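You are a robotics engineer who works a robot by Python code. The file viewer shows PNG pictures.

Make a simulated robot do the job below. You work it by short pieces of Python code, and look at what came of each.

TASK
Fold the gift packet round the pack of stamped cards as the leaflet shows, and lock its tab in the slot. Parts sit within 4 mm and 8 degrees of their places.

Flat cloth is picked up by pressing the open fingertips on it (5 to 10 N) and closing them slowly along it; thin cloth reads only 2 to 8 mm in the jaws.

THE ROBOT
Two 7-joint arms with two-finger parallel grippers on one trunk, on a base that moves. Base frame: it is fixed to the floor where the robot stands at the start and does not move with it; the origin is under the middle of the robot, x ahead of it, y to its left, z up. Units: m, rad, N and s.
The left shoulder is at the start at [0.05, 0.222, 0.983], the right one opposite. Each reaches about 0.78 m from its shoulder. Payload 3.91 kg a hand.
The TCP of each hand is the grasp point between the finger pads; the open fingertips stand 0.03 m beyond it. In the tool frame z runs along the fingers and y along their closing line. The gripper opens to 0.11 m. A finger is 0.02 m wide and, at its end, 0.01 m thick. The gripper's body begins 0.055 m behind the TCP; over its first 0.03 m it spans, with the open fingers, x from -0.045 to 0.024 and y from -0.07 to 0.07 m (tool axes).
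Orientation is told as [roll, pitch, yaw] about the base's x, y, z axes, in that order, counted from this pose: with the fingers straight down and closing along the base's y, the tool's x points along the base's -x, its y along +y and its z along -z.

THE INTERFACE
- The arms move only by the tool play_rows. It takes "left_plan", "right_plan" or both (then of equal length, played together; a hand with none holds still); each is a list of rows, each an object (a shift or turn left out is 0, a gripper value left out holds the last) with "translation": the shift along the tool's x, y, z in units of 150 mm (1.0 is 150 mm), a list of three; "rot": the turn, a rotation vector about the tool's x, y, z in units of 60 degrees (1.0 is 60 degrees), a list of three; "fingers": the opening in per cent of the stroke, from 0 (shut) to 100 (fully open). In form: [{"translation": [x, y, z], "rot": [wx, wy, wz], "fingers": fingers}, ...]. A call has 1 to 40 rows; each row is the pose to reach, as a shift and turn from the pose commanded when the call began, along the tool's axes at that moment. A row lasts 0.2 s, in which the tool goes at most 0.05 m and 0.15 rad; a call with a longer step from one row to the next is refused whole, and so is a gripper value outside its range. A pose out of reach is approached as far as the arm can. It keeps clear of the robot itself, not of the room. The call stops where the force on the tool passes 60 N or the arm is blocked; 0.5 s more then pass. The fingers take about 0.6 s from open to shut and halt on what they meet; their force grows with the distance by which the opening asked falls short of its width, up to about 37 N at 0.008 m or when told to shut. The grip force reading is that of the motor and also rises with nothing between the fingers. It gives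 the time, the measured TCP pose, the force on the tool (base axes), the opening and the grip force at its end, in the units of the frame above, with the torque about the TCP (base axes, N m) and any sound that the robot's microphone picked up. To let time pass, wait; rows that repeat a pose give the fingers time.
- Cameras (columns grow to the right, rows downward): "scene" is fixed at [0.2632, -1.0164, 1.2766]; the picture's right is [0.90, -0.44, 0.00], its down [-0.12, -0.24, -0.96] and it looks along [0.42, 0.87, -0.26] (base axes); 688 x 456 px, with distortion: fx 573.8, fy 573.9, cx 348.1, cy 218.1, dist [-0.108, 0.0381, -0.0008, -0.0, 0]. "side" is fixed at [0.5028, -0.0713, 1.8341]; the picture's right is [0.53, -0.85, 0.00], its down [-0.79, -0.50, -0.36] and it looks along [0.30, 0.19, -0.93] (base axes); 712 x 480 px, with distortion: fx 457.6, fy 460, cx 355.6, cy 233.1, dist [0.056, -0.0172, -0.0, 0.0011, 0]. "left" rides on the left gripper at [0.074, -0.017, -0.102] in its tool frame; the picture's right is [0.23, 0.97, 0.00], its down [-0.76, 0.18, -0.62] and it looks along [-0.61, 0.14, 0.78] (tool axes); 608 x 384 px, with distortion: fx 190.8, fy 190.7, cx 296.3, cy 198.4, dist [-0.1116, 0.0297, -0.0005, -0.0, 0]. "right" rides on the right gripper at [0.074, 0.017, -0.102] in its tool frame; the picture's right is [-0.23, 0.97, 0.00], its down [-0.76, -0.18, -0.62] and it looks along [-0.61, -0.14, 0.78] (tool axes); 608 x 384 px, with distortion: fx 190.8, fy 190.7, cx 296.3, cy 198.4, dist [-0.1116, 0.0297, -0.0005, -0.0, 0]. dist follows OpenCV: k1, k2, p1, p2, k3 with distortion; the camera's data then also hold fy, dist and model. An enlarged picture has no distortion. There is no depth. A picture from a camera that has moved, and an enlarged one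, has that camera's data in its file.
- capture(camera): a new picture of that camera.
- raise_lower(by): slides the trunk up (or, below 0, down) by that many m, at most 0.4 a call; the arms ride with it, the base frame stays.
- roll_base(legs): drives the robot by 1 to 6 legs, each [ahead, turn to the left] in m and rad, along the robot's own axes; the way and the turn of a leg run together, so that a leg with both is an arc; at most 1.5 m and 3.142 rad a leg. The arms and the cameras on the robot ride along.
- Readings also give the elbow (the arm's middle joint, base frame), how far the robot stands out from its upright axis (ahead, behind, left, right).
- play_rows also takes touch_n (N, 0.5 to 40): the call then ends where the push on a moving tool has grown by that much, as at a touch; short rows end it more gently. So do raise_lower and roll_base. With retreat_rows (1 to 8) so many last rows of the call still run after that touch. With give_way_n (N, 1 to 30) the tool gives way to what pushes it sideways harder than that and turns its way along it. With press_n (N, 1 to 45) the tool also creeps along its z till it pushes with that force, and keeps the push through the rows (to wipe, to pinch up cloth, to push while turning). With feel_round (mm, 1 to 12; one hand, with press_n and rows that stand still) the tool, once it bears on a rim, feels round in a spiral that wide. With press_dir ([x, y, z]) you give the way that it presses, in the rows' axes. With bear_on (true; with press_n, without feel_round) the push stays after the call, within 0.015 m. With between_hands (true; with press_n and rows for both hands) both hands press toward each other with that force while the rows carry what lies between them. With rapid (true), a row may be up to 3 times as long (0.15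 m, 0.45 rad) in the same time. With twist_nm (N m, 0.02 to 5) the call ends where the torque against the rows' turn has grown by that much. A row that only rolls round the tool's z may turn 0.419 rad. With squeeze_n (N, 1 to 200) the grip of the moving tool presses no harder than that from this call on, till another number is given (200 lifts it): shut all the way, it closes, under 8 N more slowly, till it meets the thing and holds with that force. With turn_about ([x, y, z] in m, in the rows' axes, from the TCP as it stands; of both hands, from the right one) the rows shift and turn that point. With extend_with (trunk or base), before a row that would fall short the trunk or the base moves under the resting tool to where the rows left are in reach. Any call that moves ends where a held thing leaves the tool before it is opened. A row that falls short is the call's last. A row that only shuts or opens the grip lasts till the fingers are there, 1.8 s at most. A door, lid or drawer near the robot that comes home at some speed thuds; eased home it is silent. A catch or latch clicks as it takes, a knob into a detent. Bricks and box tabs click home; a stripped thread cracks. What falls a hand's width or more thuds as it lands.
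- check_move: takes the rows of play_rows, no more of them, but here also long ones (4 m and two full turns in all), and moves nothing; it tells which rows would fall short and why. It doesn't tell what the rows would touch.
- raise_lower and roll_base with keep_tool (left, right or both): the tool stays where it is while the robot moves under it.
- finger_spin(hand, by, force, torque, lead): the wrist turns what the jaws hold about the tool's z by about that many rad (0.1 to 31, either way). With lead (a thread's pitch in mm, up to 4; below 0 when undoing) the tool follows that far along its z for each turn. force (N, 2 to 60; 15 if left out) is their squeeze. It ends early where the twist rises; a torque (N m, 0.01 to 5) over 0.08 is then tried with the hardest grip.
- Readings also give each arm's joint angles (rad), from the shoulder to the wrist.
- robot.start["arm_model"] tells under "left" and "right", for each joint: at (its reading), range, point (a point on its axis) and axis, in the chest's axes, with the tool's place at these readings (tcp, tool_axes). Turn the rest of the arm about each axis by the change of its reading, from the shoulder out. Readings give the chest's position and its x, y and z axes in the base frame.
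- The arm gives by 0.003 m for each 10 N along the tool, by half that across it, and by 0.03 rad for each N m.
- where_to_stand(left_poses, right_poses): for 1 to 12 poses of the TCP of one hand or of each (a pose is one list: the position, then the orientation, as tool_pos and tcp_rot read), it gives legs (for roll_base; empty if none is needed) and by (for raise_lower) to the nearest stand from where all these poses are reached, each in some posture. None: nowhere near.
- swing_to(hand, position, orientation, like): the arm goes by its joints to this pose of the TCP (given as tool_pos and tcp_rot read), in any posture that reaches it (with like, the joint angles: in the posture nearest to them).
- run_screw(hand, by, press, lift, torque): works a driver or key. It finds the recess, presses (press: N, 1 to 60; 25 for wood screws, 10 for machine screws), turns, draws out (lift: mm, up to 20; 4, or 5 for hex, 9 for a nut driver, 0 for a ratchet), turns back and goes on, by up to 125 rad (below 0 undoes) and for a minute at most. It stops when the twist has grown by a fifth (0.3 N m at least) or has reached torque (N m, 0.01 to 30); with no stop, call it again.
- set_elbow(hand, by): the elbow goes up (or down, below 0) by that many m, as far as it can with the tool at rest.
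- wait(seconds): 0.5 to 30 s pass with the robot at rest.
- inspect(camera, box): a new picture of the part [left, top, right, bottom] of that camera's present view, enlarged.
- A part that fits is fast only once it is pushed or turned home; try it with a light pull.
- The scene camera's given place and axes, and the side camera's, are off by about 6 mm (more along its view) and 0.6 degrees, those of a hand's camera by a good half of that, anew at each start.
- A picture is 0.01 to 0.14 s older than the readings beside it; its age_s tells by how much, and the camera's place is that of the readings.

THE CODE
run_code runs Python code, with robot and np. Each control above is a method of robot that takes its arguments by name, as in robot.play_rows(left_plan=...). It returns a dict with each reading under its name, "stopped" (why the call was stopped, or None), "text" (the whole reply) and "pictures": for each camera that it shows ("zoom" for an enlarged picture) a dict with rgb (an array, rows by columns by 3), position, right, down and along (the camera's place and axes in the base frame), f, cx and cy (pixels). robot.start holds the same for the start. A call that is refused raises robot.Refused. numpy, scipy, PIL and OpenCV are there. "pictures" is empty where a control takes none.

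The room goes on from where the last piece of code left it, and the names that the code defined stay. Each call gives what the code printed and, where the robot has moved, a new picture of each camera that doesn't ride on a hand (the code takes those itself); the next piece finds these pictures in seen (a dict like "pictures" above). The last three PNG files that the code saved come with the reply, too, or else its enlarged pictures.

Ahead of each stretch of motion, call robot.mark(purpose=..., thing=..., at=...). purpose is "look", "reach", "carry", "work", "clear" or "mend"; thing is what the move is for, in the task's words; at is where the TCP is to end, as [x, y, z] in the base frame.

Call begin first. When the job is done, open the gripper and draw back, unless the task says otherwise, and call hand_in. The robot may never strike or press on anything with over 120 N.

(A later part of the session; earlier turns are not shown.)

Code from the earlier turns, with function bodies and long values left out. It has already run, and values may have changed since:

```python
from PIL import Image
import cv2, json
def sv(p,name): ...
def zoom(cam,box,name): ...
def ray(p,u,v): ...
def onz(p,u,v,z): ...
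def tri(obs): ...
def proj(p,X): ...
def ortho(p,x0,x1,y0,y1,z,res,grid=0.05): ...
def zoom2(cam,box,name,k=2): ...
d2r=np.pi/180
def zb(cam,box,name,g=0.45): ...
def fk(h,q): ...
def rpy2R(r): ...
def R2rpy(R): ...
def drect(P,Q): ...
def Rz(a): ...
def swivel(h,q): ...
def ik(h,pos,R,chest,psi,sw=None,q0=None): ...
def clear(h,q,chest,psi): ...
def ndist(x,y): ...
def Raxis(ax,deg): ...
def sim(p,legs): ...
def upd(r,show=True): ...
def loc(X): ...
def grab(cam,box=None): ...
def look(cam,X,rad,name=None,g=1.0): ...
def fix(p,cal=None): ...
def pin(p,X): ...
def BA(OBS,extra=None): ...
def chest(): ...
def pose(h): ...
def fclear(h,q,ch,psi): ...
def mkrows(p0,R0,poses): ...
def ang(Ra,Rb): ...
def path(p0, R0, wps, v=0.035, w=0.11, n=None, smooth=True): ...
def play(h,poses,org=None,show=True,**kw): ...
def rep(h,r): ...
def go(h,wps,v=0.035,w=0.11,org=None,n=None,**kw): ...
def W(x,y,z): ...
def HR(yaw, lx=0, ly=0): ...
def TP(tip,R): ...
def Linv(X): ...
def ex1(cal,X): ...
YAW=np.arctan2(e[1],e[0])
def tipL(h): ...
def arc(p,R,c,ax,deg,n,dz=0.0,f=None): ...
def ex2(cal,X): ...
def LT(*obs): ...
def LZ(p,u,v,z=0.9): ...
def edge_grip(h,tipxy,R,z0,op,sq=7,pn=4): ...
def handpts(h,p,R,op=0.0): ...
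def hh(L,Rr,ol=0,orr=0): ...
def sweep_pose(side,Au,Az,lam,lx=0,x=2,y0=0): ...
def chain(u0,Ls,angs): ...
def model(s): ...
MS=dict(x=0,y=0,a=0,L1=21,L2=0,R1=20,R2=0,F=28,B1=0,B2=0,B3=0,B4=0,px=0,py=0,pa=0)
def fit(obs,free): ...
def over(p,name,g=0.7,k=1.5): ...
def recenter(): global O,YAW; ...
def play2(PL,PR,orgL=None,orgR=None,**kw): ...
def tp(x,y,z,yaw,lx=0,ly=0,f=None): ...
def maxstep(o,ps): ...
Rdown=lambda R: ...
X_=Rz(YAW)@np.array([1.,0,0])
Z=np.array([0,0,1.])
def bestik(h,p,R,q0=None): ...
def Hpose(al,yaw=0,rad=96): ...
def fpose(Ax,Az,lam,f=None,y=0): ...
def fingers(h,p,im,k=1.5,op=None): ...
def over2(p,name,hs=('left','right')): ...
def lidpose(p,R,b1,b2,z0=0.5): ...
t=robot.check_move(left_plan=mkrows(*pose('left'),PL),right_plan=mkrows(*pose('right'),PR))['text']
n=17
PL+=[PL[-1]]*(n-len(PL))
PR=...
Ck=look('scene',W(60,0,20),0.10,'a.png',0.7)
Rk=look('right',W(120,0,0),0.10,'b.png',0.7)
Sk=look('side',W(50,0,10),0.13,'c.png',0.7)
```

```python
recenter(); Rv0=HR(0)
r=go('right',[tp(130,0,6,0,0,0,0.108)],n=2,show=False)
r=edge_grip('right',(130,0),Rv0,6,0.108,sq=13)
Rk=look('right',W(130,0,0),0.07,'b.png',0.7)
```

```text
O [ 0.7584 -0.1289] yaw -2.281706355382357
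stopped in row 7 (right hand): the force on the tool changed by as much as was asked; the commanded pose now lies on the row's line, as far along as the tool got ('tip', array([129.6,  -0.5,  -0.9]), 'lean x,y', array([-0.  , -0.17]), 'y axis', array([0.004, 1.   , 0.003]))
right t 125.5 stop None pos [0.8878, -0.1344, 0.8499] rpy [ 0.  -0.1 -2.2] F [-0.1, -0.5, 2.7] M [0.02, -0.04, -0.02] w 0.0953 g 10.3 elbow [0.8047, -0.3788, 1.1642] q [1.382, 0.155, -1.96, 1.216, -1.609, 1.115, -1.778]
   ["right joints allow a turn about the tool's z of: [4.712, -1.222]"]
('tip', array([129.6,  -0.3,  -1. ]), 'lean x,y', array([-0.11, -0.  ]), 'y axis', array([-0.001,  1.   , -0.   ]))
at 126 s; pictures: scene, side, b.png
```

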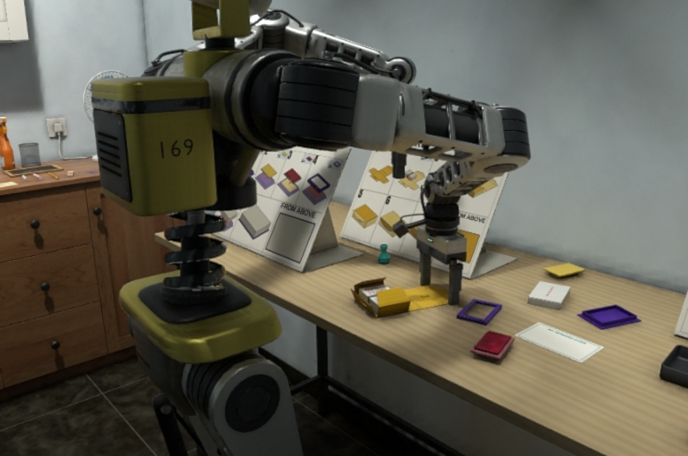

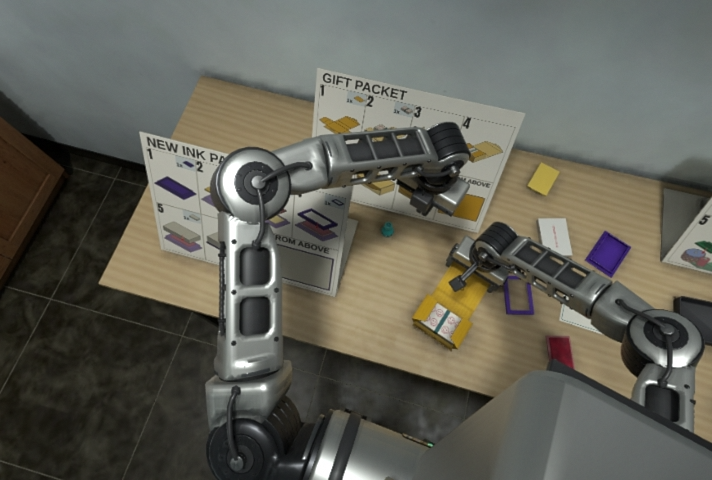

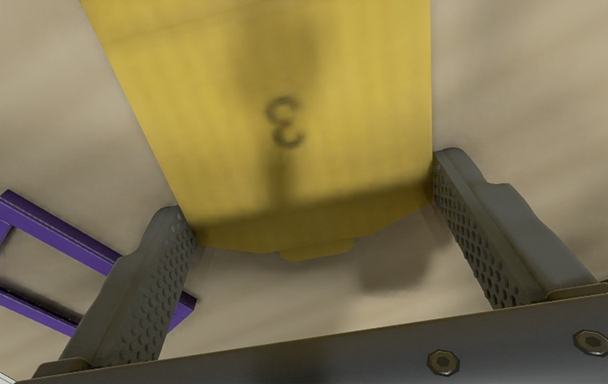

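```python
pH,RH=pose('right'); n=13; ps=[]
for k in range(1,n+1):
    u=k/n; u=0.6*u+0.4*(3*u*u-2*u**3); a=lidpose(pH,RH,40*u,20*u,z0=-0.5); ps.append((a[0]+Z*0.0008,a[1],None))
print(robot.check_move(right_plan=mkrows(pH,RH,ps))['text'])
robot.mark(purpose='work',thing='lid of the gift packet',at=[float(v) for v in ps[-1][0]])
r=play('right',ps); print(tipL('right'))
Ck=look('scene',W(50,0,50),0.10,'a.png',0.7); Rk=look('right',W(75,0,60),0.09,'b.png',0.7); Lk=look('left',W(70,0,60),0.09,'c.png',0.7)
```

```text
every row is in reach
right t 128.5 stop None pos [0.8223, -0.132, 0.9132] rpy [ -0.2 -60.   -2.1] F [0.1, 0.1, 0.3] M [-0.05, 0.03, -0.02] w 0.0953 g 10.2 elbow [0.7884, -0.2985, 1.1969] q [1.496, -0.131, -2.321, 1.813, -2.557, 1.721, -0.597]
   ["right joints allow a turn about the tool's z of: [3.84, -2.618]"]
('tip', array([90. , -0.6, 77.3]), 'lean x,y', array([-49.64,   0.09]), 'y axis', array([ 0.001,  1.   , -0.002]))
at 128 s; pictures: scene, side, a.png, b.png, c.png
```

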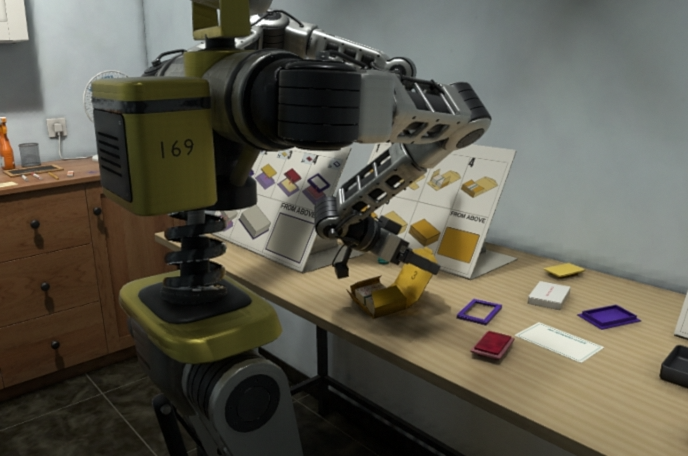

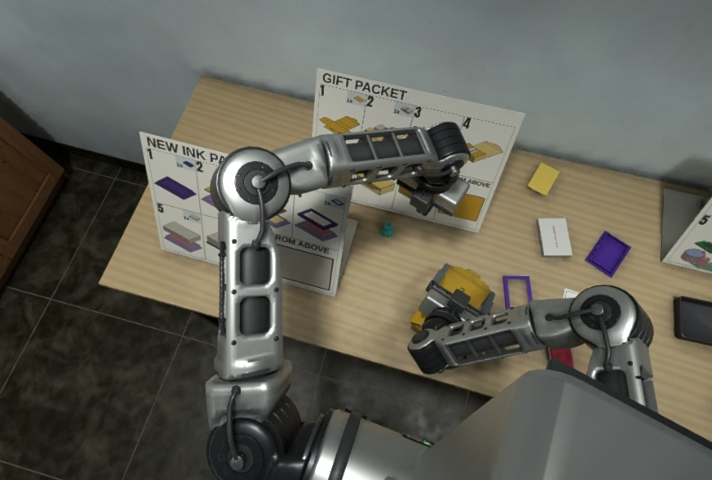

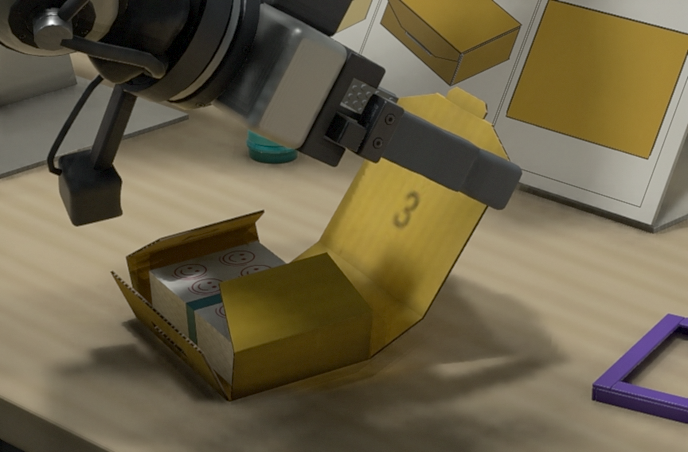

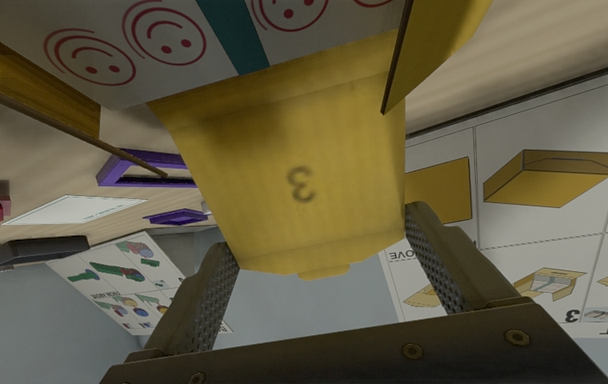

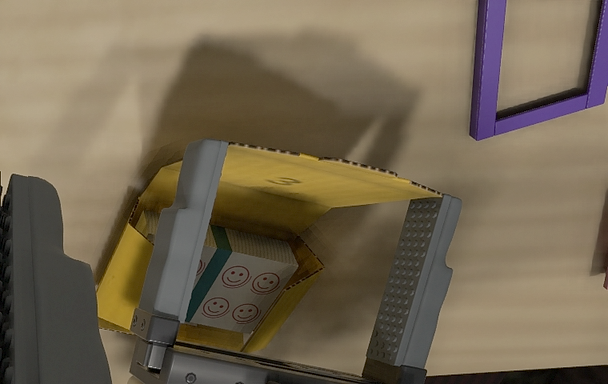

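```python
wp=[tp(128,40,150,180),tp(124,0,122,180),tp(122,0,104,180)]
ps=path(*pose('left'),wp,v=0.03); print(min(hh(a,pose('right'),0,0.096) for a in ps),hh(tp(98,0,93,180),pose('right'),0,0.096))
robot.mark(purpose='reach',thing='tab of the gift packet',at=[float(v) for v in wp[-1][0]])
r=play('left',ps); print(tipL('left'))
Ck=look('scene',W(100,0,92),0.04,'a.png',0.6); Rk=look('right',W(100,0,95),0.04,'b.png',0.6); Lk=look('left',W(100,0,92),0.045,'c.png',0.7)
```

```text
0.045 0.025
left t 130.5 stop None pos [0.8795, -0.1346, 0.9542] rpy [  0.2  -0.1 177.6] F [0.7, 0.2, 0.2] M [-0.02, -0.05, 0.0] w 0.0008 g 0.1 elbow [0.7119, 0.063, 1.2689] q [1.737, -0.002, -2.126, 1.29, -1.22, 1.098, 0.901]
   ["left joints allow a turn about the tool's z of: [3.84, -2.269]"]
('tip', array([121.2,  -1. , 103.3]), 'lean x,y', array([0.06, 0.23]), 'y axis', array([-0.003, -1.   ,  0.004]))
at 130 s; pictures: scene, side, a.png, b.png, c.png
```

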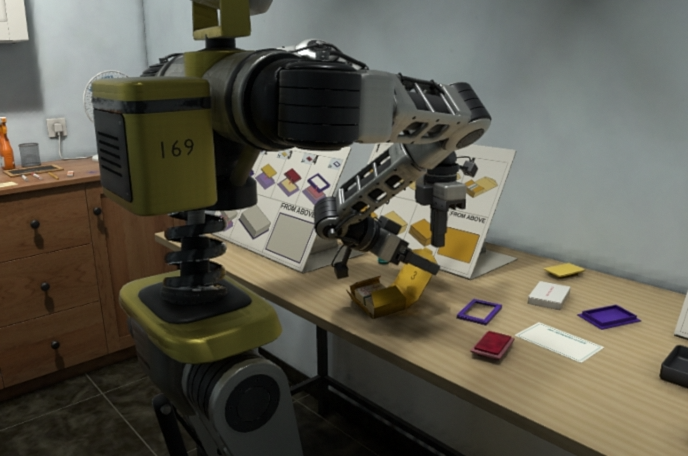

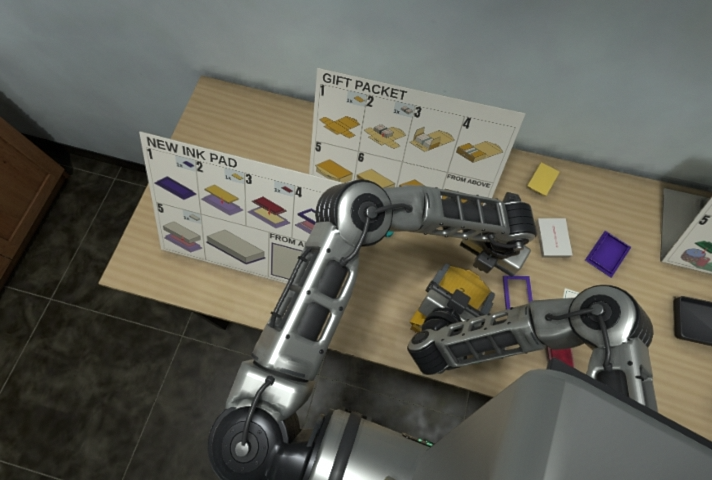

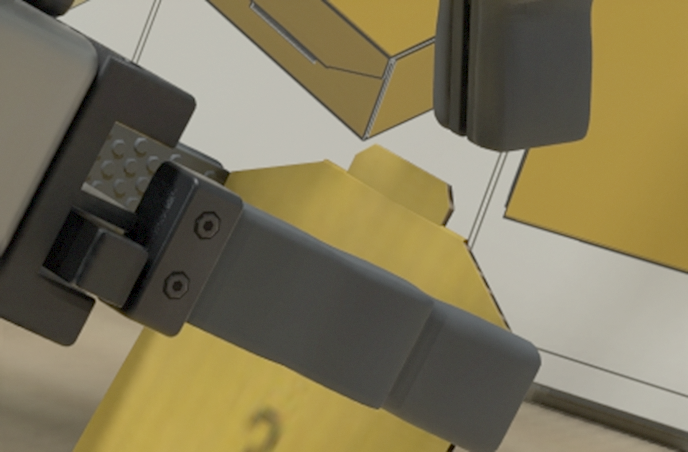

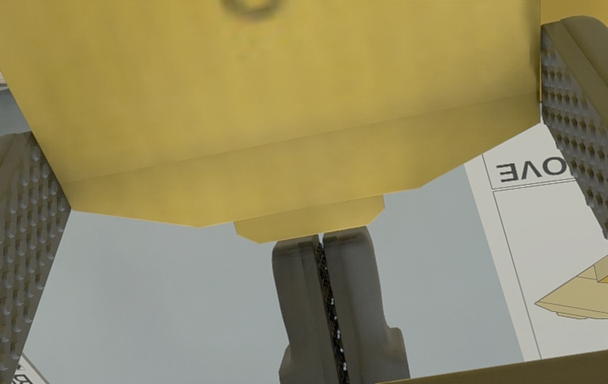

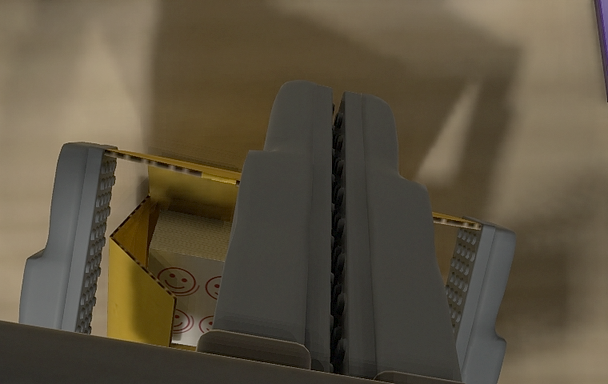

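```python
for n,a,b in [('tip L',(375,144),(365,225)),('tip R',(451,186),(260,243)),('hinge L',(348,170),(384,195)),('hinge R',(446,225),(234,221)),('end L',(327,160),(419,187)),('end R',(468,240),(197,227)),('corner L',(230,172),(541,122)),('finger gap',(460,134),(322,241))]: print(n,*LT((Ck,*a),(Rk,*b)))
for p,nm in((Ck,'a.png'),(Rk,'b.png')):
    im=cv2.resize((255*(p['rgb']/255.)**0.6).astype(np.uint8),None,fx=1.5,fy=1.5); fingers('left',p,im); fingers('right',p,im); Image.fromarray(im).save(nm)
```

```text
tip L [101.7  11.2 101.2] [0.6 0.6]
tip R [102.9 -12.3 100.9] [1.1 1.1]
hinge L [99.3 16.3 95.2] [0.7 0.7]
hinge R [ 99.8 -16.3  95.1] [0.7 0.7]
end L [99.3 23.6 94.8] [0.7 0.7]
end R [ 99.2 -24.4  94.9] [0.7 0.7]
corner L [93.5 48.4 85.8] [0.8 0.8]
finger gap [112.6   0.5 104.8] [0.7 0.7]
at 130 s; pictures: a.png, b.png
```

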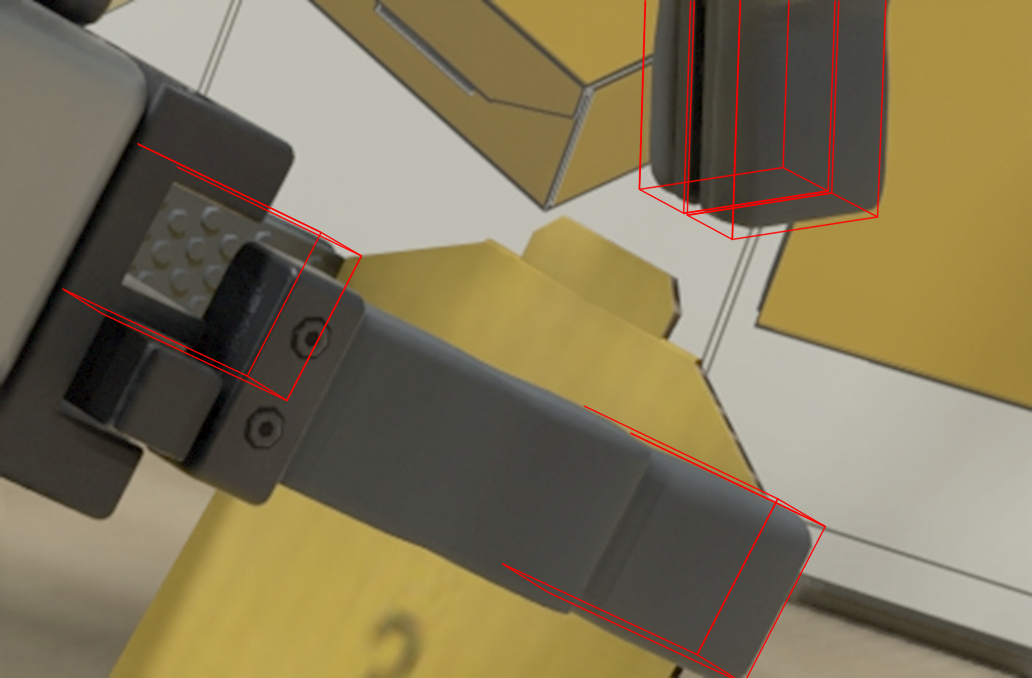

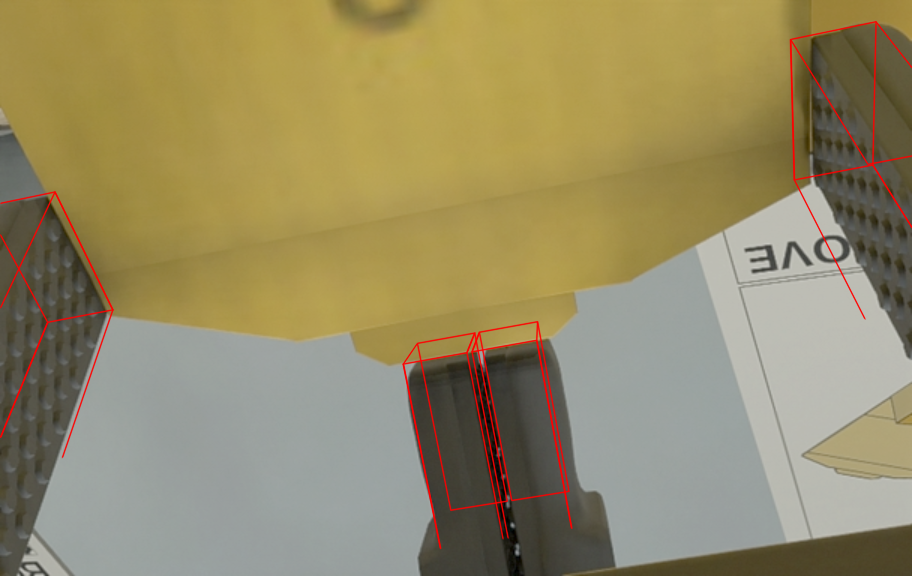

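```python
hx,hz=98.2,93.9
def Cp(dx,dz): return tp(hx+10+dx,0,hz+dz,180)
ps=[Cp(11,7),Cp(9,4.5),Cp(7,3.7),Cp(4,3.7),Cp(1,3.7),Cp(-2,3.7),Cp(-4.5,3.7),Cp(-7,3.5),Cp(-9,3.3),Cp(-9.5,3.2)]
robot.mark(purpose='work',thing='tab of the gift packet',at=[float(v) for v in Cp(-10,0.5)[0]])
r=play('left',ps); print(tipL('left'),tipL('right'),r['right_gripper_width'])
Ck=look('scene',W(100,0,92),0.04,'a.png',0.6); Rk=look('right',W(100,0,95),0.04,'b.png',0.6); Lk=look('left',W(100,0,92),0.045,'c.png',0.7)
```

```text
left t 132.7 stop None pos [0.8573, -0.1335, 0.9492] rpy [ -0.2   0.1 177.6] F [0.2, -1.1, 1.2] M [-0.01, -0.02, 0.01] w 0.0008 g 0.2 elbow [0.7109, 0.0723, 1.2796] q [1.768, 0.021, -2.164, 1.414, -1.246, 1.04, 0.988]
   ["left joints allow a turn about the tool's z of: [4.014, -2.269]"]
('tip', array([99.1, -0.5, 98.3]), 'lean x,y', array([-0.06, -0.17]), 'y axis', array([-0.002, -1.   , -0.003])) ('tip', array([89.8, -0.5, 77. ]), 'lean x,y', array([-49.56,  -0.  ]), 'y axis', array([-0.001,  1.   , -0.003])) 0.0953
at 133 s; pictures: scene, side, a.png, b.png, c.png
```

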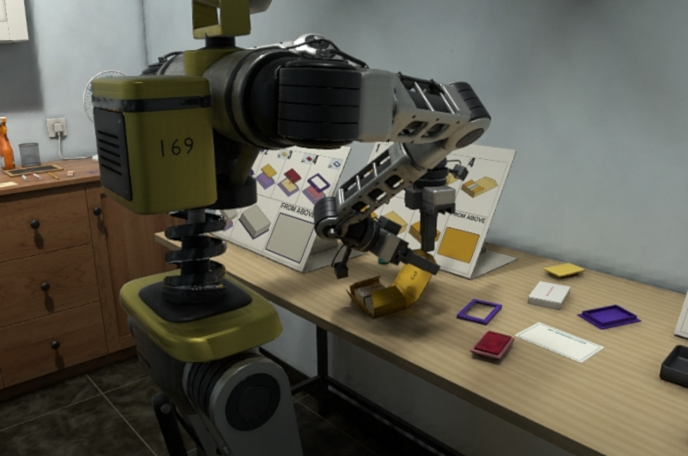

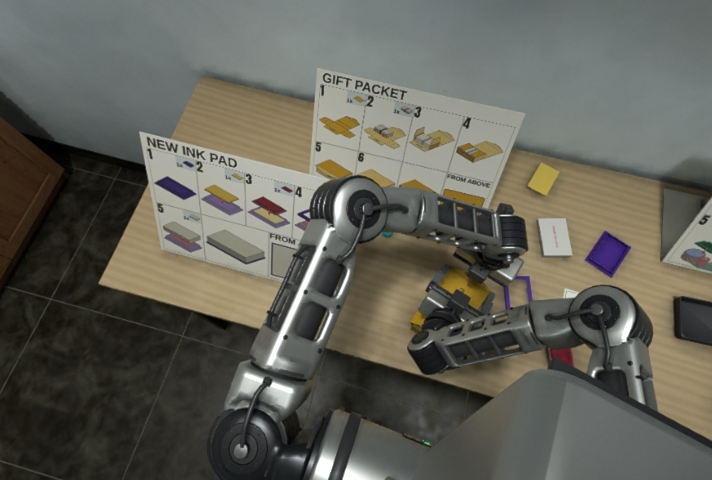

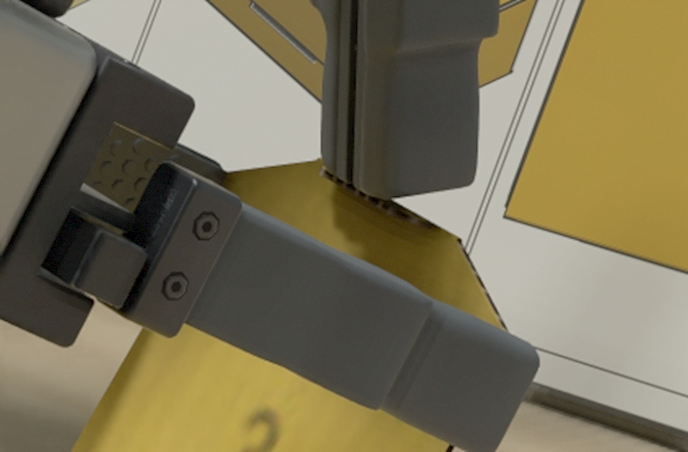

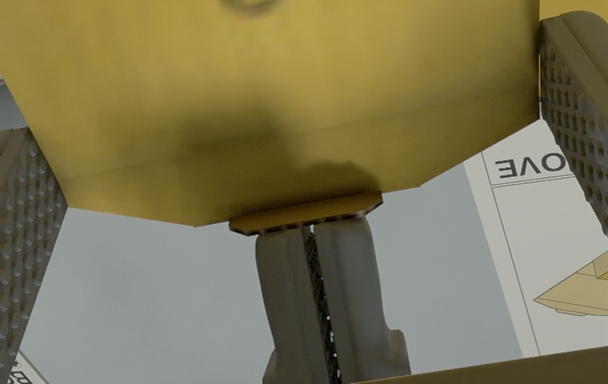

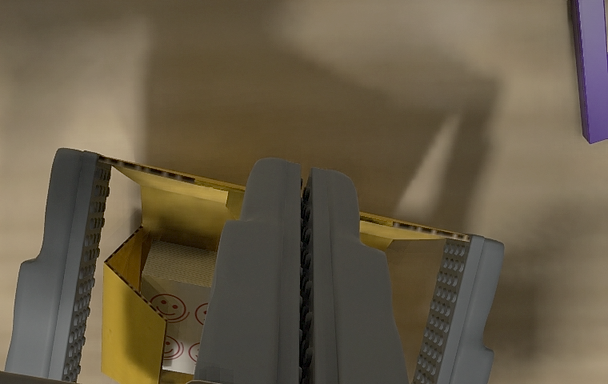

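```python
p,R=pose('left')
ps=[(p-Z*0.001*k-X_*0.0004*min(k,3),R,None) for k in (1,2,3,3.8,4.5)]
r=play('left',ps,touch_n=2.5); print(tipL('left'),tipL('right'),r['right_gripper_width'])
Ck=look('scene',W(100,0,92),0.04,'a.png',0.6); Rk=look('right',W(100,0,95),0.03,'b.png',0.6)
```

```text
left t 134.2 stop stopped in row 5 (left hand): the force on the tool changed by as much as was asked; the commanded pose now lies on the row's line, as far along as the tool got pos [0.856, -0.1317, 0.9454] rpy [ -0.3   0.1 177.6] F [0.7, 0.4, 1.8] M [-0.02, -0.02, 0.02] w 0.0008 g 0.5 elbow [0.7108, 0.0734, 1.2776] q [1.763, 0.019, -2.168, 1.414, -1.25, 1.037, 0.991]
   ["left joints allow a turn about the tool's z of: [4.014, -2.269]", "stopped in row 5 (left hand): the force on the tool changed by as much as was asked; the commanded pose now lies on the row's line, as far along as the tool got"]
('tip', array([97.7,  1.3, 94.5]), 'lean x,y', array([-0.06, -0.29]), 'y axis', array([-0.002, -1.   , -0.005])) ('tip', array([90.1, -0.6, 76.8]), 'lean x,y', array([-49.56,  -0.  ]), 'y axis', array([-0.001,  1.   , -0.003])) 0.0953
at 135 s; pictures: scene, side, a.png, b.png
```

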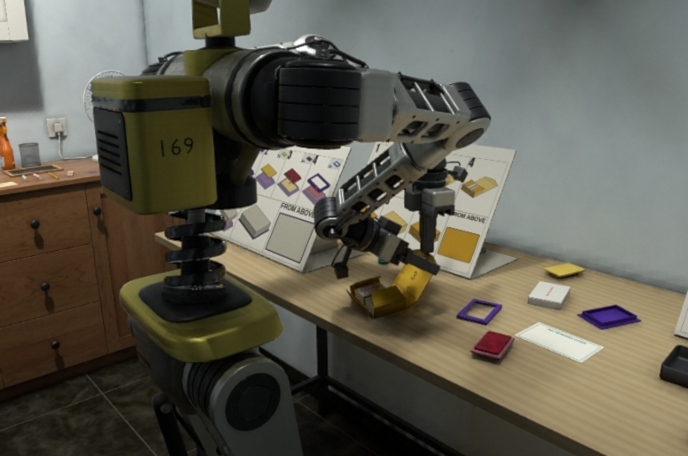

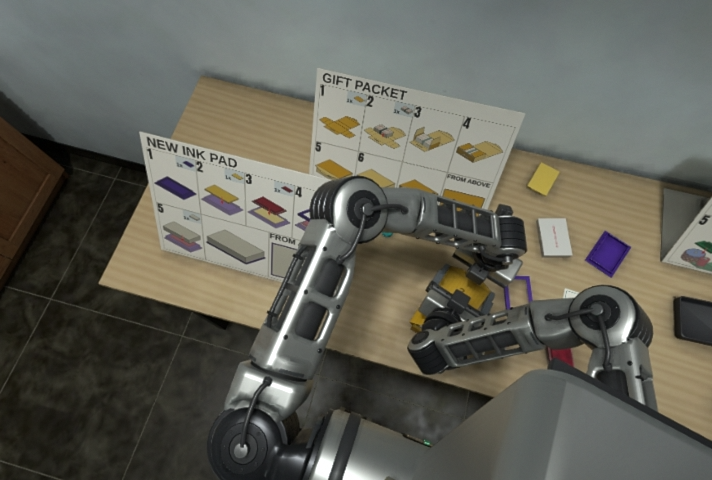

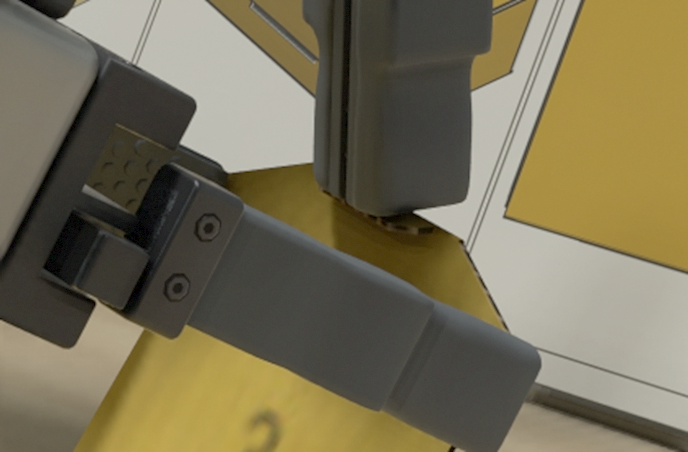

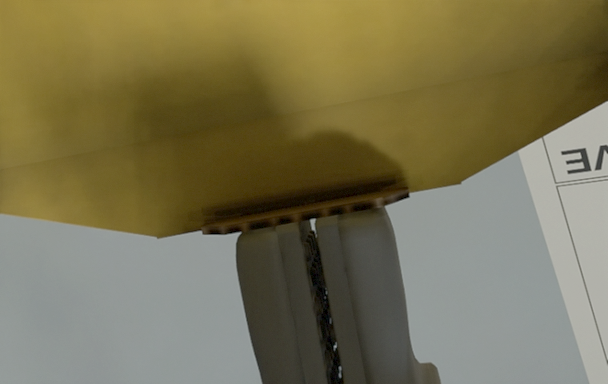

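```python
Ckh,Rkh=Ck,Rk
robot.mark(purpose='clear',thing='tab of the gift packet',at=[float(v) for v in Cp(12,11)[0]])
r=go('left',[Cp(-9,9),Cp(12,12)],v=0.012,n=4); print(tipL('left'))
Ck=look('scene',W(100,0,92),0.025,'a.png',0.6); Rk=look('right',W(100,0,95),0.025,'b.png',0.6); Sk=look('side',W(100,0,95),0.04,'c.png',0.7)
```

```text
left t 135.6 stop None pos [0.8791, -0.1349, 0.9563] rpy [  0.2  -0.2 178.1] F [0.0, -0.1, 0.9] M [0.04, -0.03, -0.01] w 0.0008 g 0.1 elbow [0.711, 0.0646, 1.2733] q [1.745, -0.002, -2.135, 1.299, -1.21, 1.093, 0.911]
   ["left joints allow a turn about the tool's z of: [3.84, -2.269]"]
('tip', array([120.8,  -1.2, 105.4]), 'lean x,y', array([0.17, 0.17]), 'y axis', array([ 0.007, -1.   ,  0.003]))
at 136 s; pictures: scene, side, a.png, b.png, c.png
```

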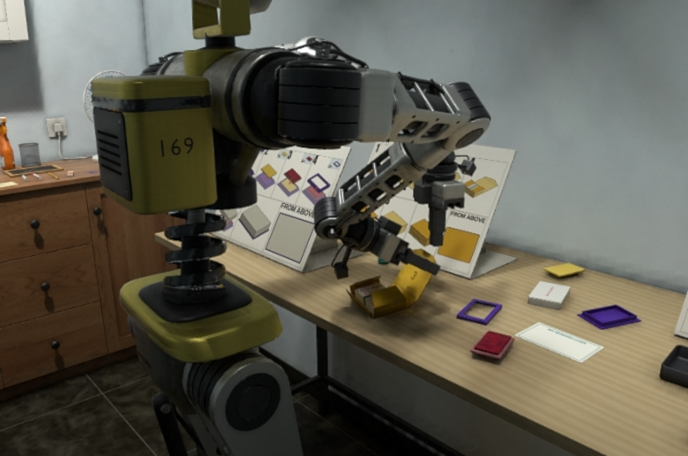

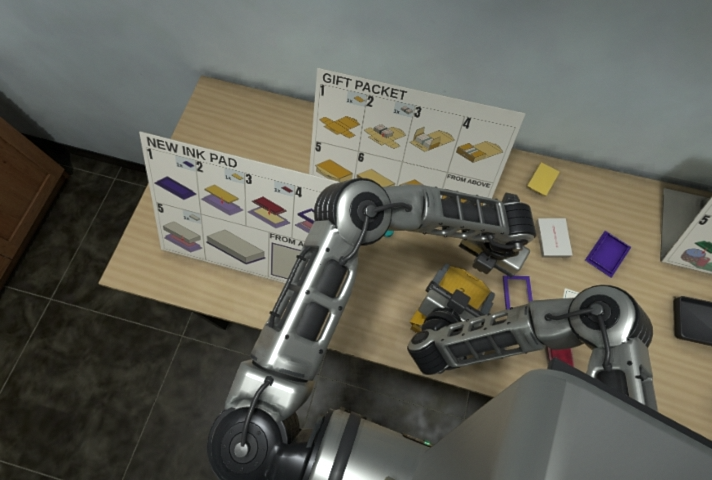

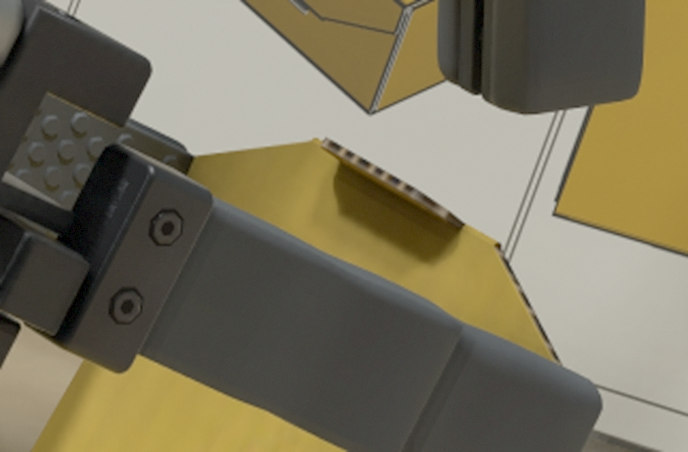

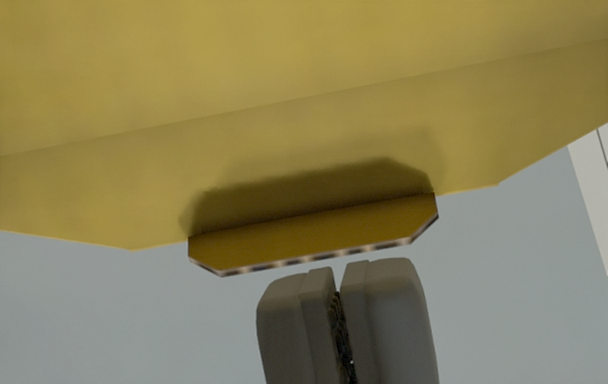

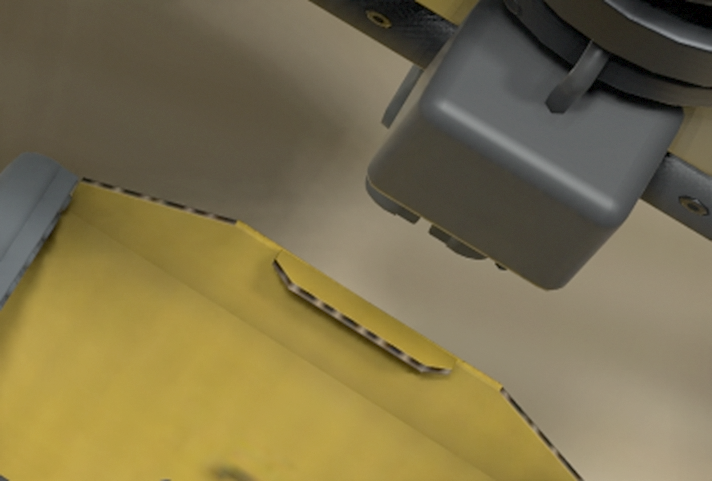

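```python
tL,e1=LT((Rk,409,240),(Sk,289,291),(Ck,321,145)); tR,e2=LT((Rk,222,273),(Sk,422,372)); eL,e3=LT((Rk,498,184),(Sk,236,224),(Ck,316,140)); eR,e4=LT((Rk,134,249),(Sk,500,388),(Ck,498,247))
print(tL,e1,tR,e2,eL,e3,eR,e4)
tL2,_=LT((Rk,409,240),(Sk,289,291)); eL2,_=LT((Rk,498,184),(Sk,236,224)); eR2,_=LT((Rk,134,249),(Sk,500,388))
v=(tL2+tR)/2-(eL2+eR2)/2; print(v,np.hypot(v[0],v[2]),np.degrees(np.arctan2(v[2],v[0]))-60)
# hand camera alone: rise of the tip over the crease line
hl=np.array(LZ(Rk,434,192,95)); 
def onx(p,u,v,x):
    o,d=ray(fix(p),u,v); a=Linv(o); b=Linv(o+d); return a+(b-a)*(x-a[0])/(b[0]-a[0])
h=(onx(Rk,434,192,99.2)+onx(Rk,189,237,99.2))/2
for rel in (80,85,90,95):
    x=99.2+6.8*np.cos((60+rel)*d2r); t=(onx(Rk,409,240,x)+onx(Rk,222,273,x))/2; print(rel,(t-h).round(2),6.8*np.sin((60+rel)*d2r))
```

```text
[91.2 11.4 98.9] [1.  0.5 0.8] [ 91.  -12.   99.6] [0.6 0.6] [97.7 23.6 94.9] [0.9 0.4 0.7] [ 97.7 -24.2  94.8] [1.  0.4 0.8]
[-6.3  -0.1   4.15] 7.544037380607288 86.62589864330872
80 [-5.21  0.11  4.73] 4.370955745868469
85 [-5.57  0.15  4.68] 3.900319767187112
90 [-5.89  0.18  4.63] 3.3999999999999995
95 [-6.16  0.21  4.59] 2.8738041798367564
at 136 s; pictures: none, as the robot has not moved
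```

```python
def Cq(dx,dz): return tp(hx+dx,0,hz+dz,180,-6)
print(hh(Cq(-1,0),pose('right'),0,0.096))
robot.mark(purpose='work',thing='tab of the gift packet',at=[float(v) for v in Cq(-1,0)[0]])
ps=path(*pose('left'),[Cq(1,10),Cq(0,5)],v=0.01,n=4)
r=play('left',ps,show=False); print(r['stopped'],tipL('left'))
p,R=pose('left'); z0=tipL('left')[1][2]-hz
ps=[Cq(-1,z) for z in np.arange(z0-1,-2.5,-1.0)]
r=play('left',ps,touch_n=3); print(tipL('left'),tipL('right'),r['right_gripper_width'])
r=upd(robot.wait(seconds=2),False); rep('left',r)
Ck=look('scene',W(100,0,92),0.025,'a.png',0.6); Rk=look('right',W(100,0,95),0.025,'b.png',0.6)
```

```text
0.017
None ('tip', array([97.7,  0.2, 98.5]), 'lean x,y', array([-6.29, -0.17]), 'y axis', array([ 0.001, -1.   , -0.003]))
left t 138.6 stop None pos [0.8531, -0.1331, 0.9446] rpy [  0.3   5.9 177.6] F [-0.7, 0.7, 2.7] M [0.02, 0.01, 0.01] w 0.0008 g 0.6 elbow [0.709, 0.0779, 1.2909] q [1.806, 0.038, -2.208, 1.536, -1.372, 0.922, 1.131]
   ["left joints allow a turn about the tool's z of: [4.014, -2.094]"]
('tip', array([97.9, -0.6, 93.9]), 'lean x,y', array([-5.89,  0.35]), 'y axis', array([-0.002, -1.   ,  0.006])) ('tip', array([89.6, -0.3, 72.9]), 'lean x,y', array([-49.53,   0.15]), 'y axis', array([ 0.001,  1.   , -0.003])) 0.0953
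left t 140.7 stop None pos [0.8531, -0.133, 0.9444] rpy [  0.3   5.9 177.6] F [-0.4, 0.1, 2.9] M [0.01, 0.01, -0.03] w 0.0008 g 0.2 elbow [0.709, 0.0779, 1.2909] q [1.806, 0.038, -2.208, 1.534, -1.372, 0.922, 1.131]
at 141 s; pictures: scene, side, a.png, b.png
```

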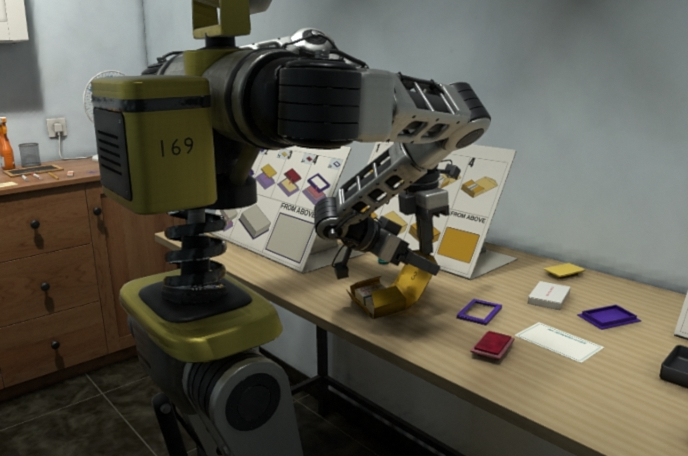

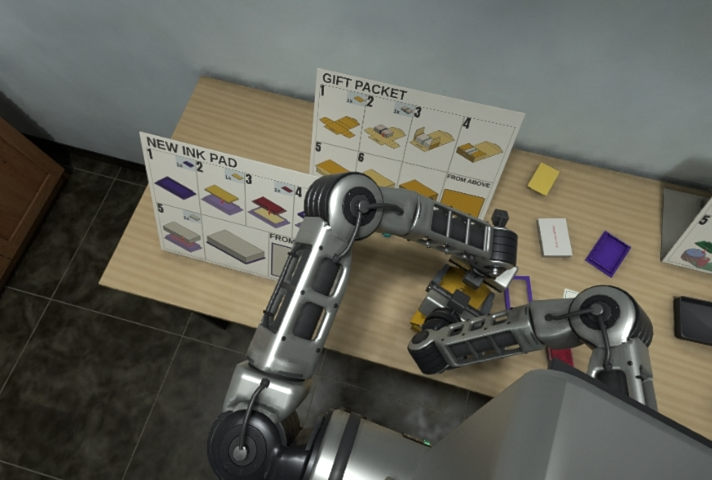

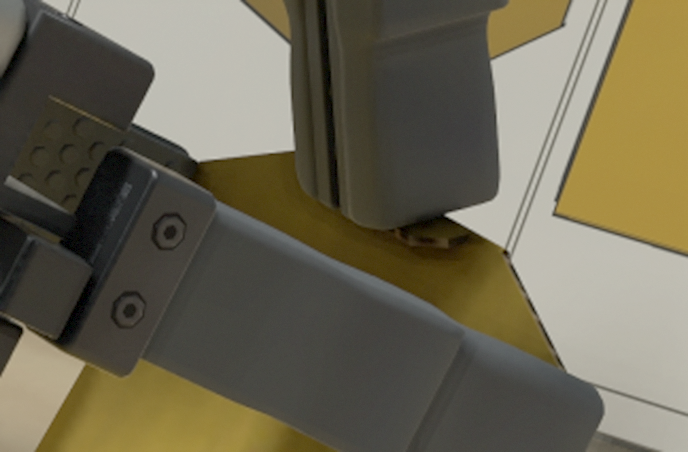

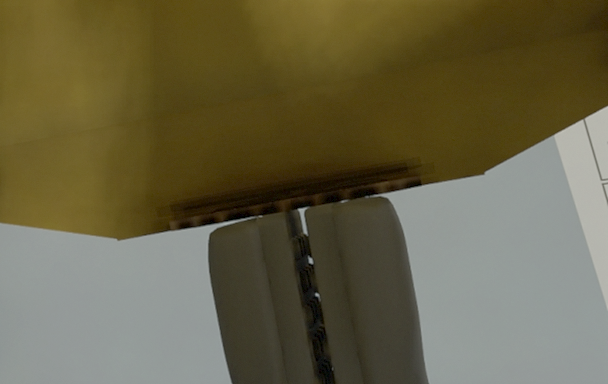

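```python
robot.mark(purpose='clear',thing='tab of the gift packet',at=[float(v) for v in Cp(18,9)[0]])
r=go('left',[tp(hx+2,0,hz+9,180,-5),Cp(18,10)],v=0.012,n=4); print(tipL('left'),tipL('right'))
Ck=look('scene',W(100,0,92),0.025,'a.png',0.6); Rk=look('right',W(100,0,95),0.025,'b.png',0.6); Sk=look('side',W(100,0,95),0.04,'c.png',0.7)
```

```text
left t 141.8 stop None pos [0.8843, -0.1341, 0.9549] rpy [ -0.4   0.  177.7] F [0.4, 0.1, -0.2] M [0.02, -0.03, 0.02] w 0.0008 g 0.1 elbow [0.7134, 0.0622, 1.2678] q [1.733, -0.014, -2.135, 1.265, -1.215, 1.101, 0.89]
   ["left joints allow a turn about the tool's z of: [3.84, -2.269]"]
('tip', array([126. ,   0.1, 104. ]), 'lean x,y', array([-0. , -0.4]), 'y axis', array([-0.001, -1.   , -0.007])) ('tip', array([89.4, -0.1, 73.4]), 'lean x,y', array([-49.56,   0.2 ]), 'y axis', array([ 0.003,  1.   , -0.003]))
at 142 s; pictures: scene, side, a.png, b.png, c.png
```

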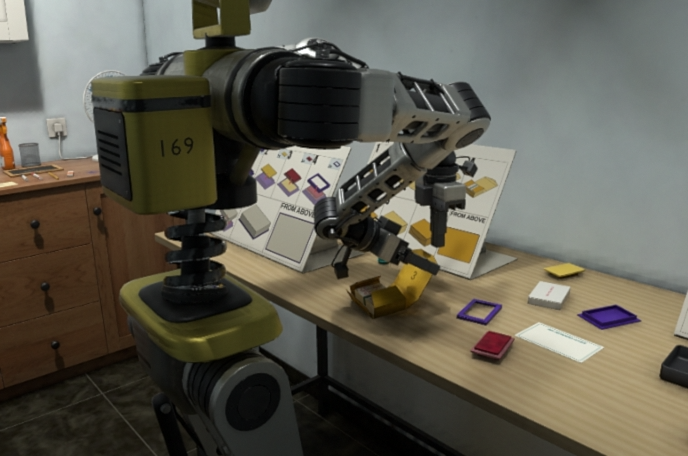

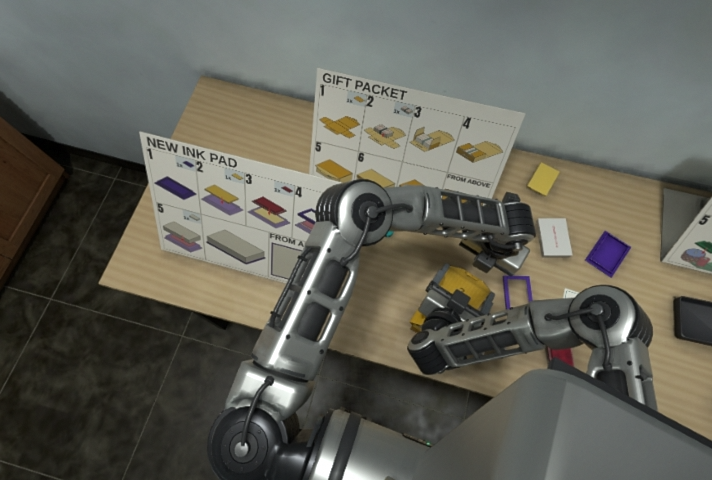

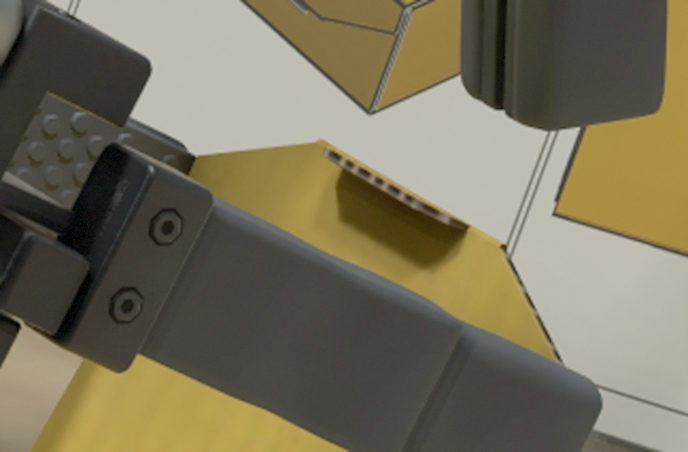

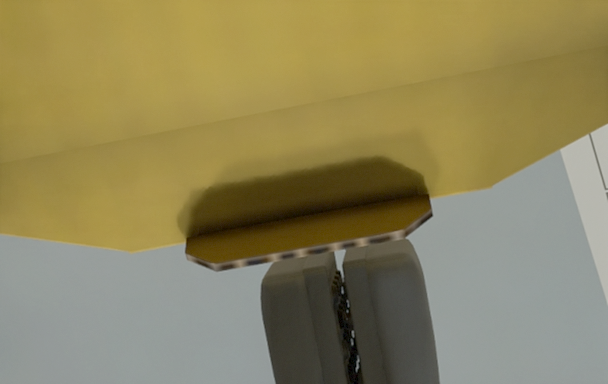

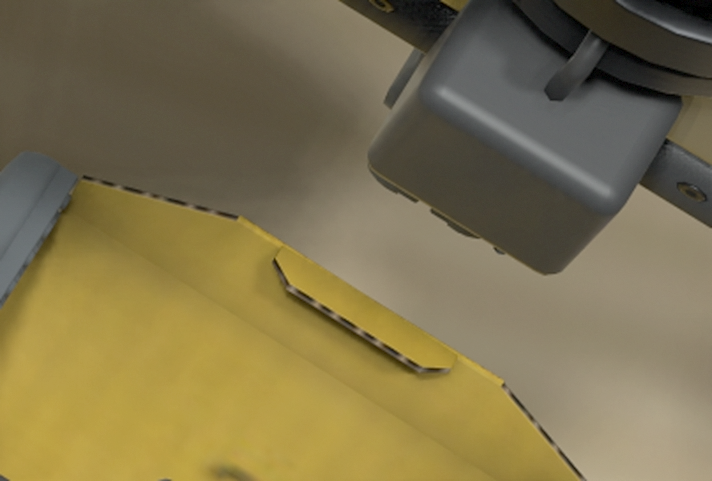

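```python
robot.mark(purpose='reach',thing='lid of the gift packet',at=[float(v) for v in tp(112,0,80,180)[0]])
r=go('left',[tp(120,0,88,180),tp(112,0,80,180)],v=0.012,n=4); print(tipL('left'))
p,R=pose('right'); robot.mark(purpose='clear',thing='lid of the gift packet',at=list(p))
r=play('right',[(p,R,0.109)],show=False)
wp=[tp(45,0,84,0,-57,0,0.109),tp(5,0,76,0,-52,0,0.068),tp(-12,0,60,0,-50,0,0.068)]
robot.mark(purpose='reach',thing='top flaps of the gift packet',at=[float(v) for v in wp[-1][0]])
ps=path(*pose('right'),wp,v=0.018,w=0.06); print(robot.check_move(right_plan=mkrows(*pose('right'),ps))['text'])
r=play('right',ps); print(tipL('right'))
Ck=look('scene',W(35,0,45),0.085,'a.png',0.7); Rk=look('right',W(0,0,30),0.07,'b.png',0.7); Lk=look('left',W(30,0,30),0.09,'c.png',0.7)
```

```text
left t 143.0 stop None pos [0.8703, -0.1321, 0.9288] rpy [ -0.1  -0.2 177.7] F [-0.6, -0.4, 0.5] M [0.01, 0.0, 0.01] w 0.0008 g 0.1 elbow [0.7155, 0.0651, 1.257] q [1.702, -0.003, -2.166, 1.314, -1.255, 1.042, 0.934]
   ["left joints allow a turn about the tool's z of: [3.84, -2.269]"]
('tip', array([111.8,   1.3,  77.9]), 'lean x,y', array([ 0.23, -0.06]), 'y axis', array([ 0.   , -1.   , -0.001]))
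every row is in reach
right t 145.8 stop None pos [0.7229, -0.1295, 0.9027] rpy [ -0.1 -49.8  -2.1] F [-0.3, 0.1, -0.3] M [0.0, -0.02, 0.03] w 0.0883 g 0.1 elbow [0.7722, -0.2779, 1.1685] q [1.396, -0.216, -2.236, 1.943, -2.436, 1.838, -0.506]
   ["right joints allow a turn about the tool's z of: [3.84, -2.618]"]
('tip', array([-12.5,  -1.9,  62.5]), 'lean x,y', array([-43.79,  -0.11]), 'y axis', array([-0.003,  1.   , -0.001]))
at 147 s; pictures: scene, side, a.png, b.png, c.png
```

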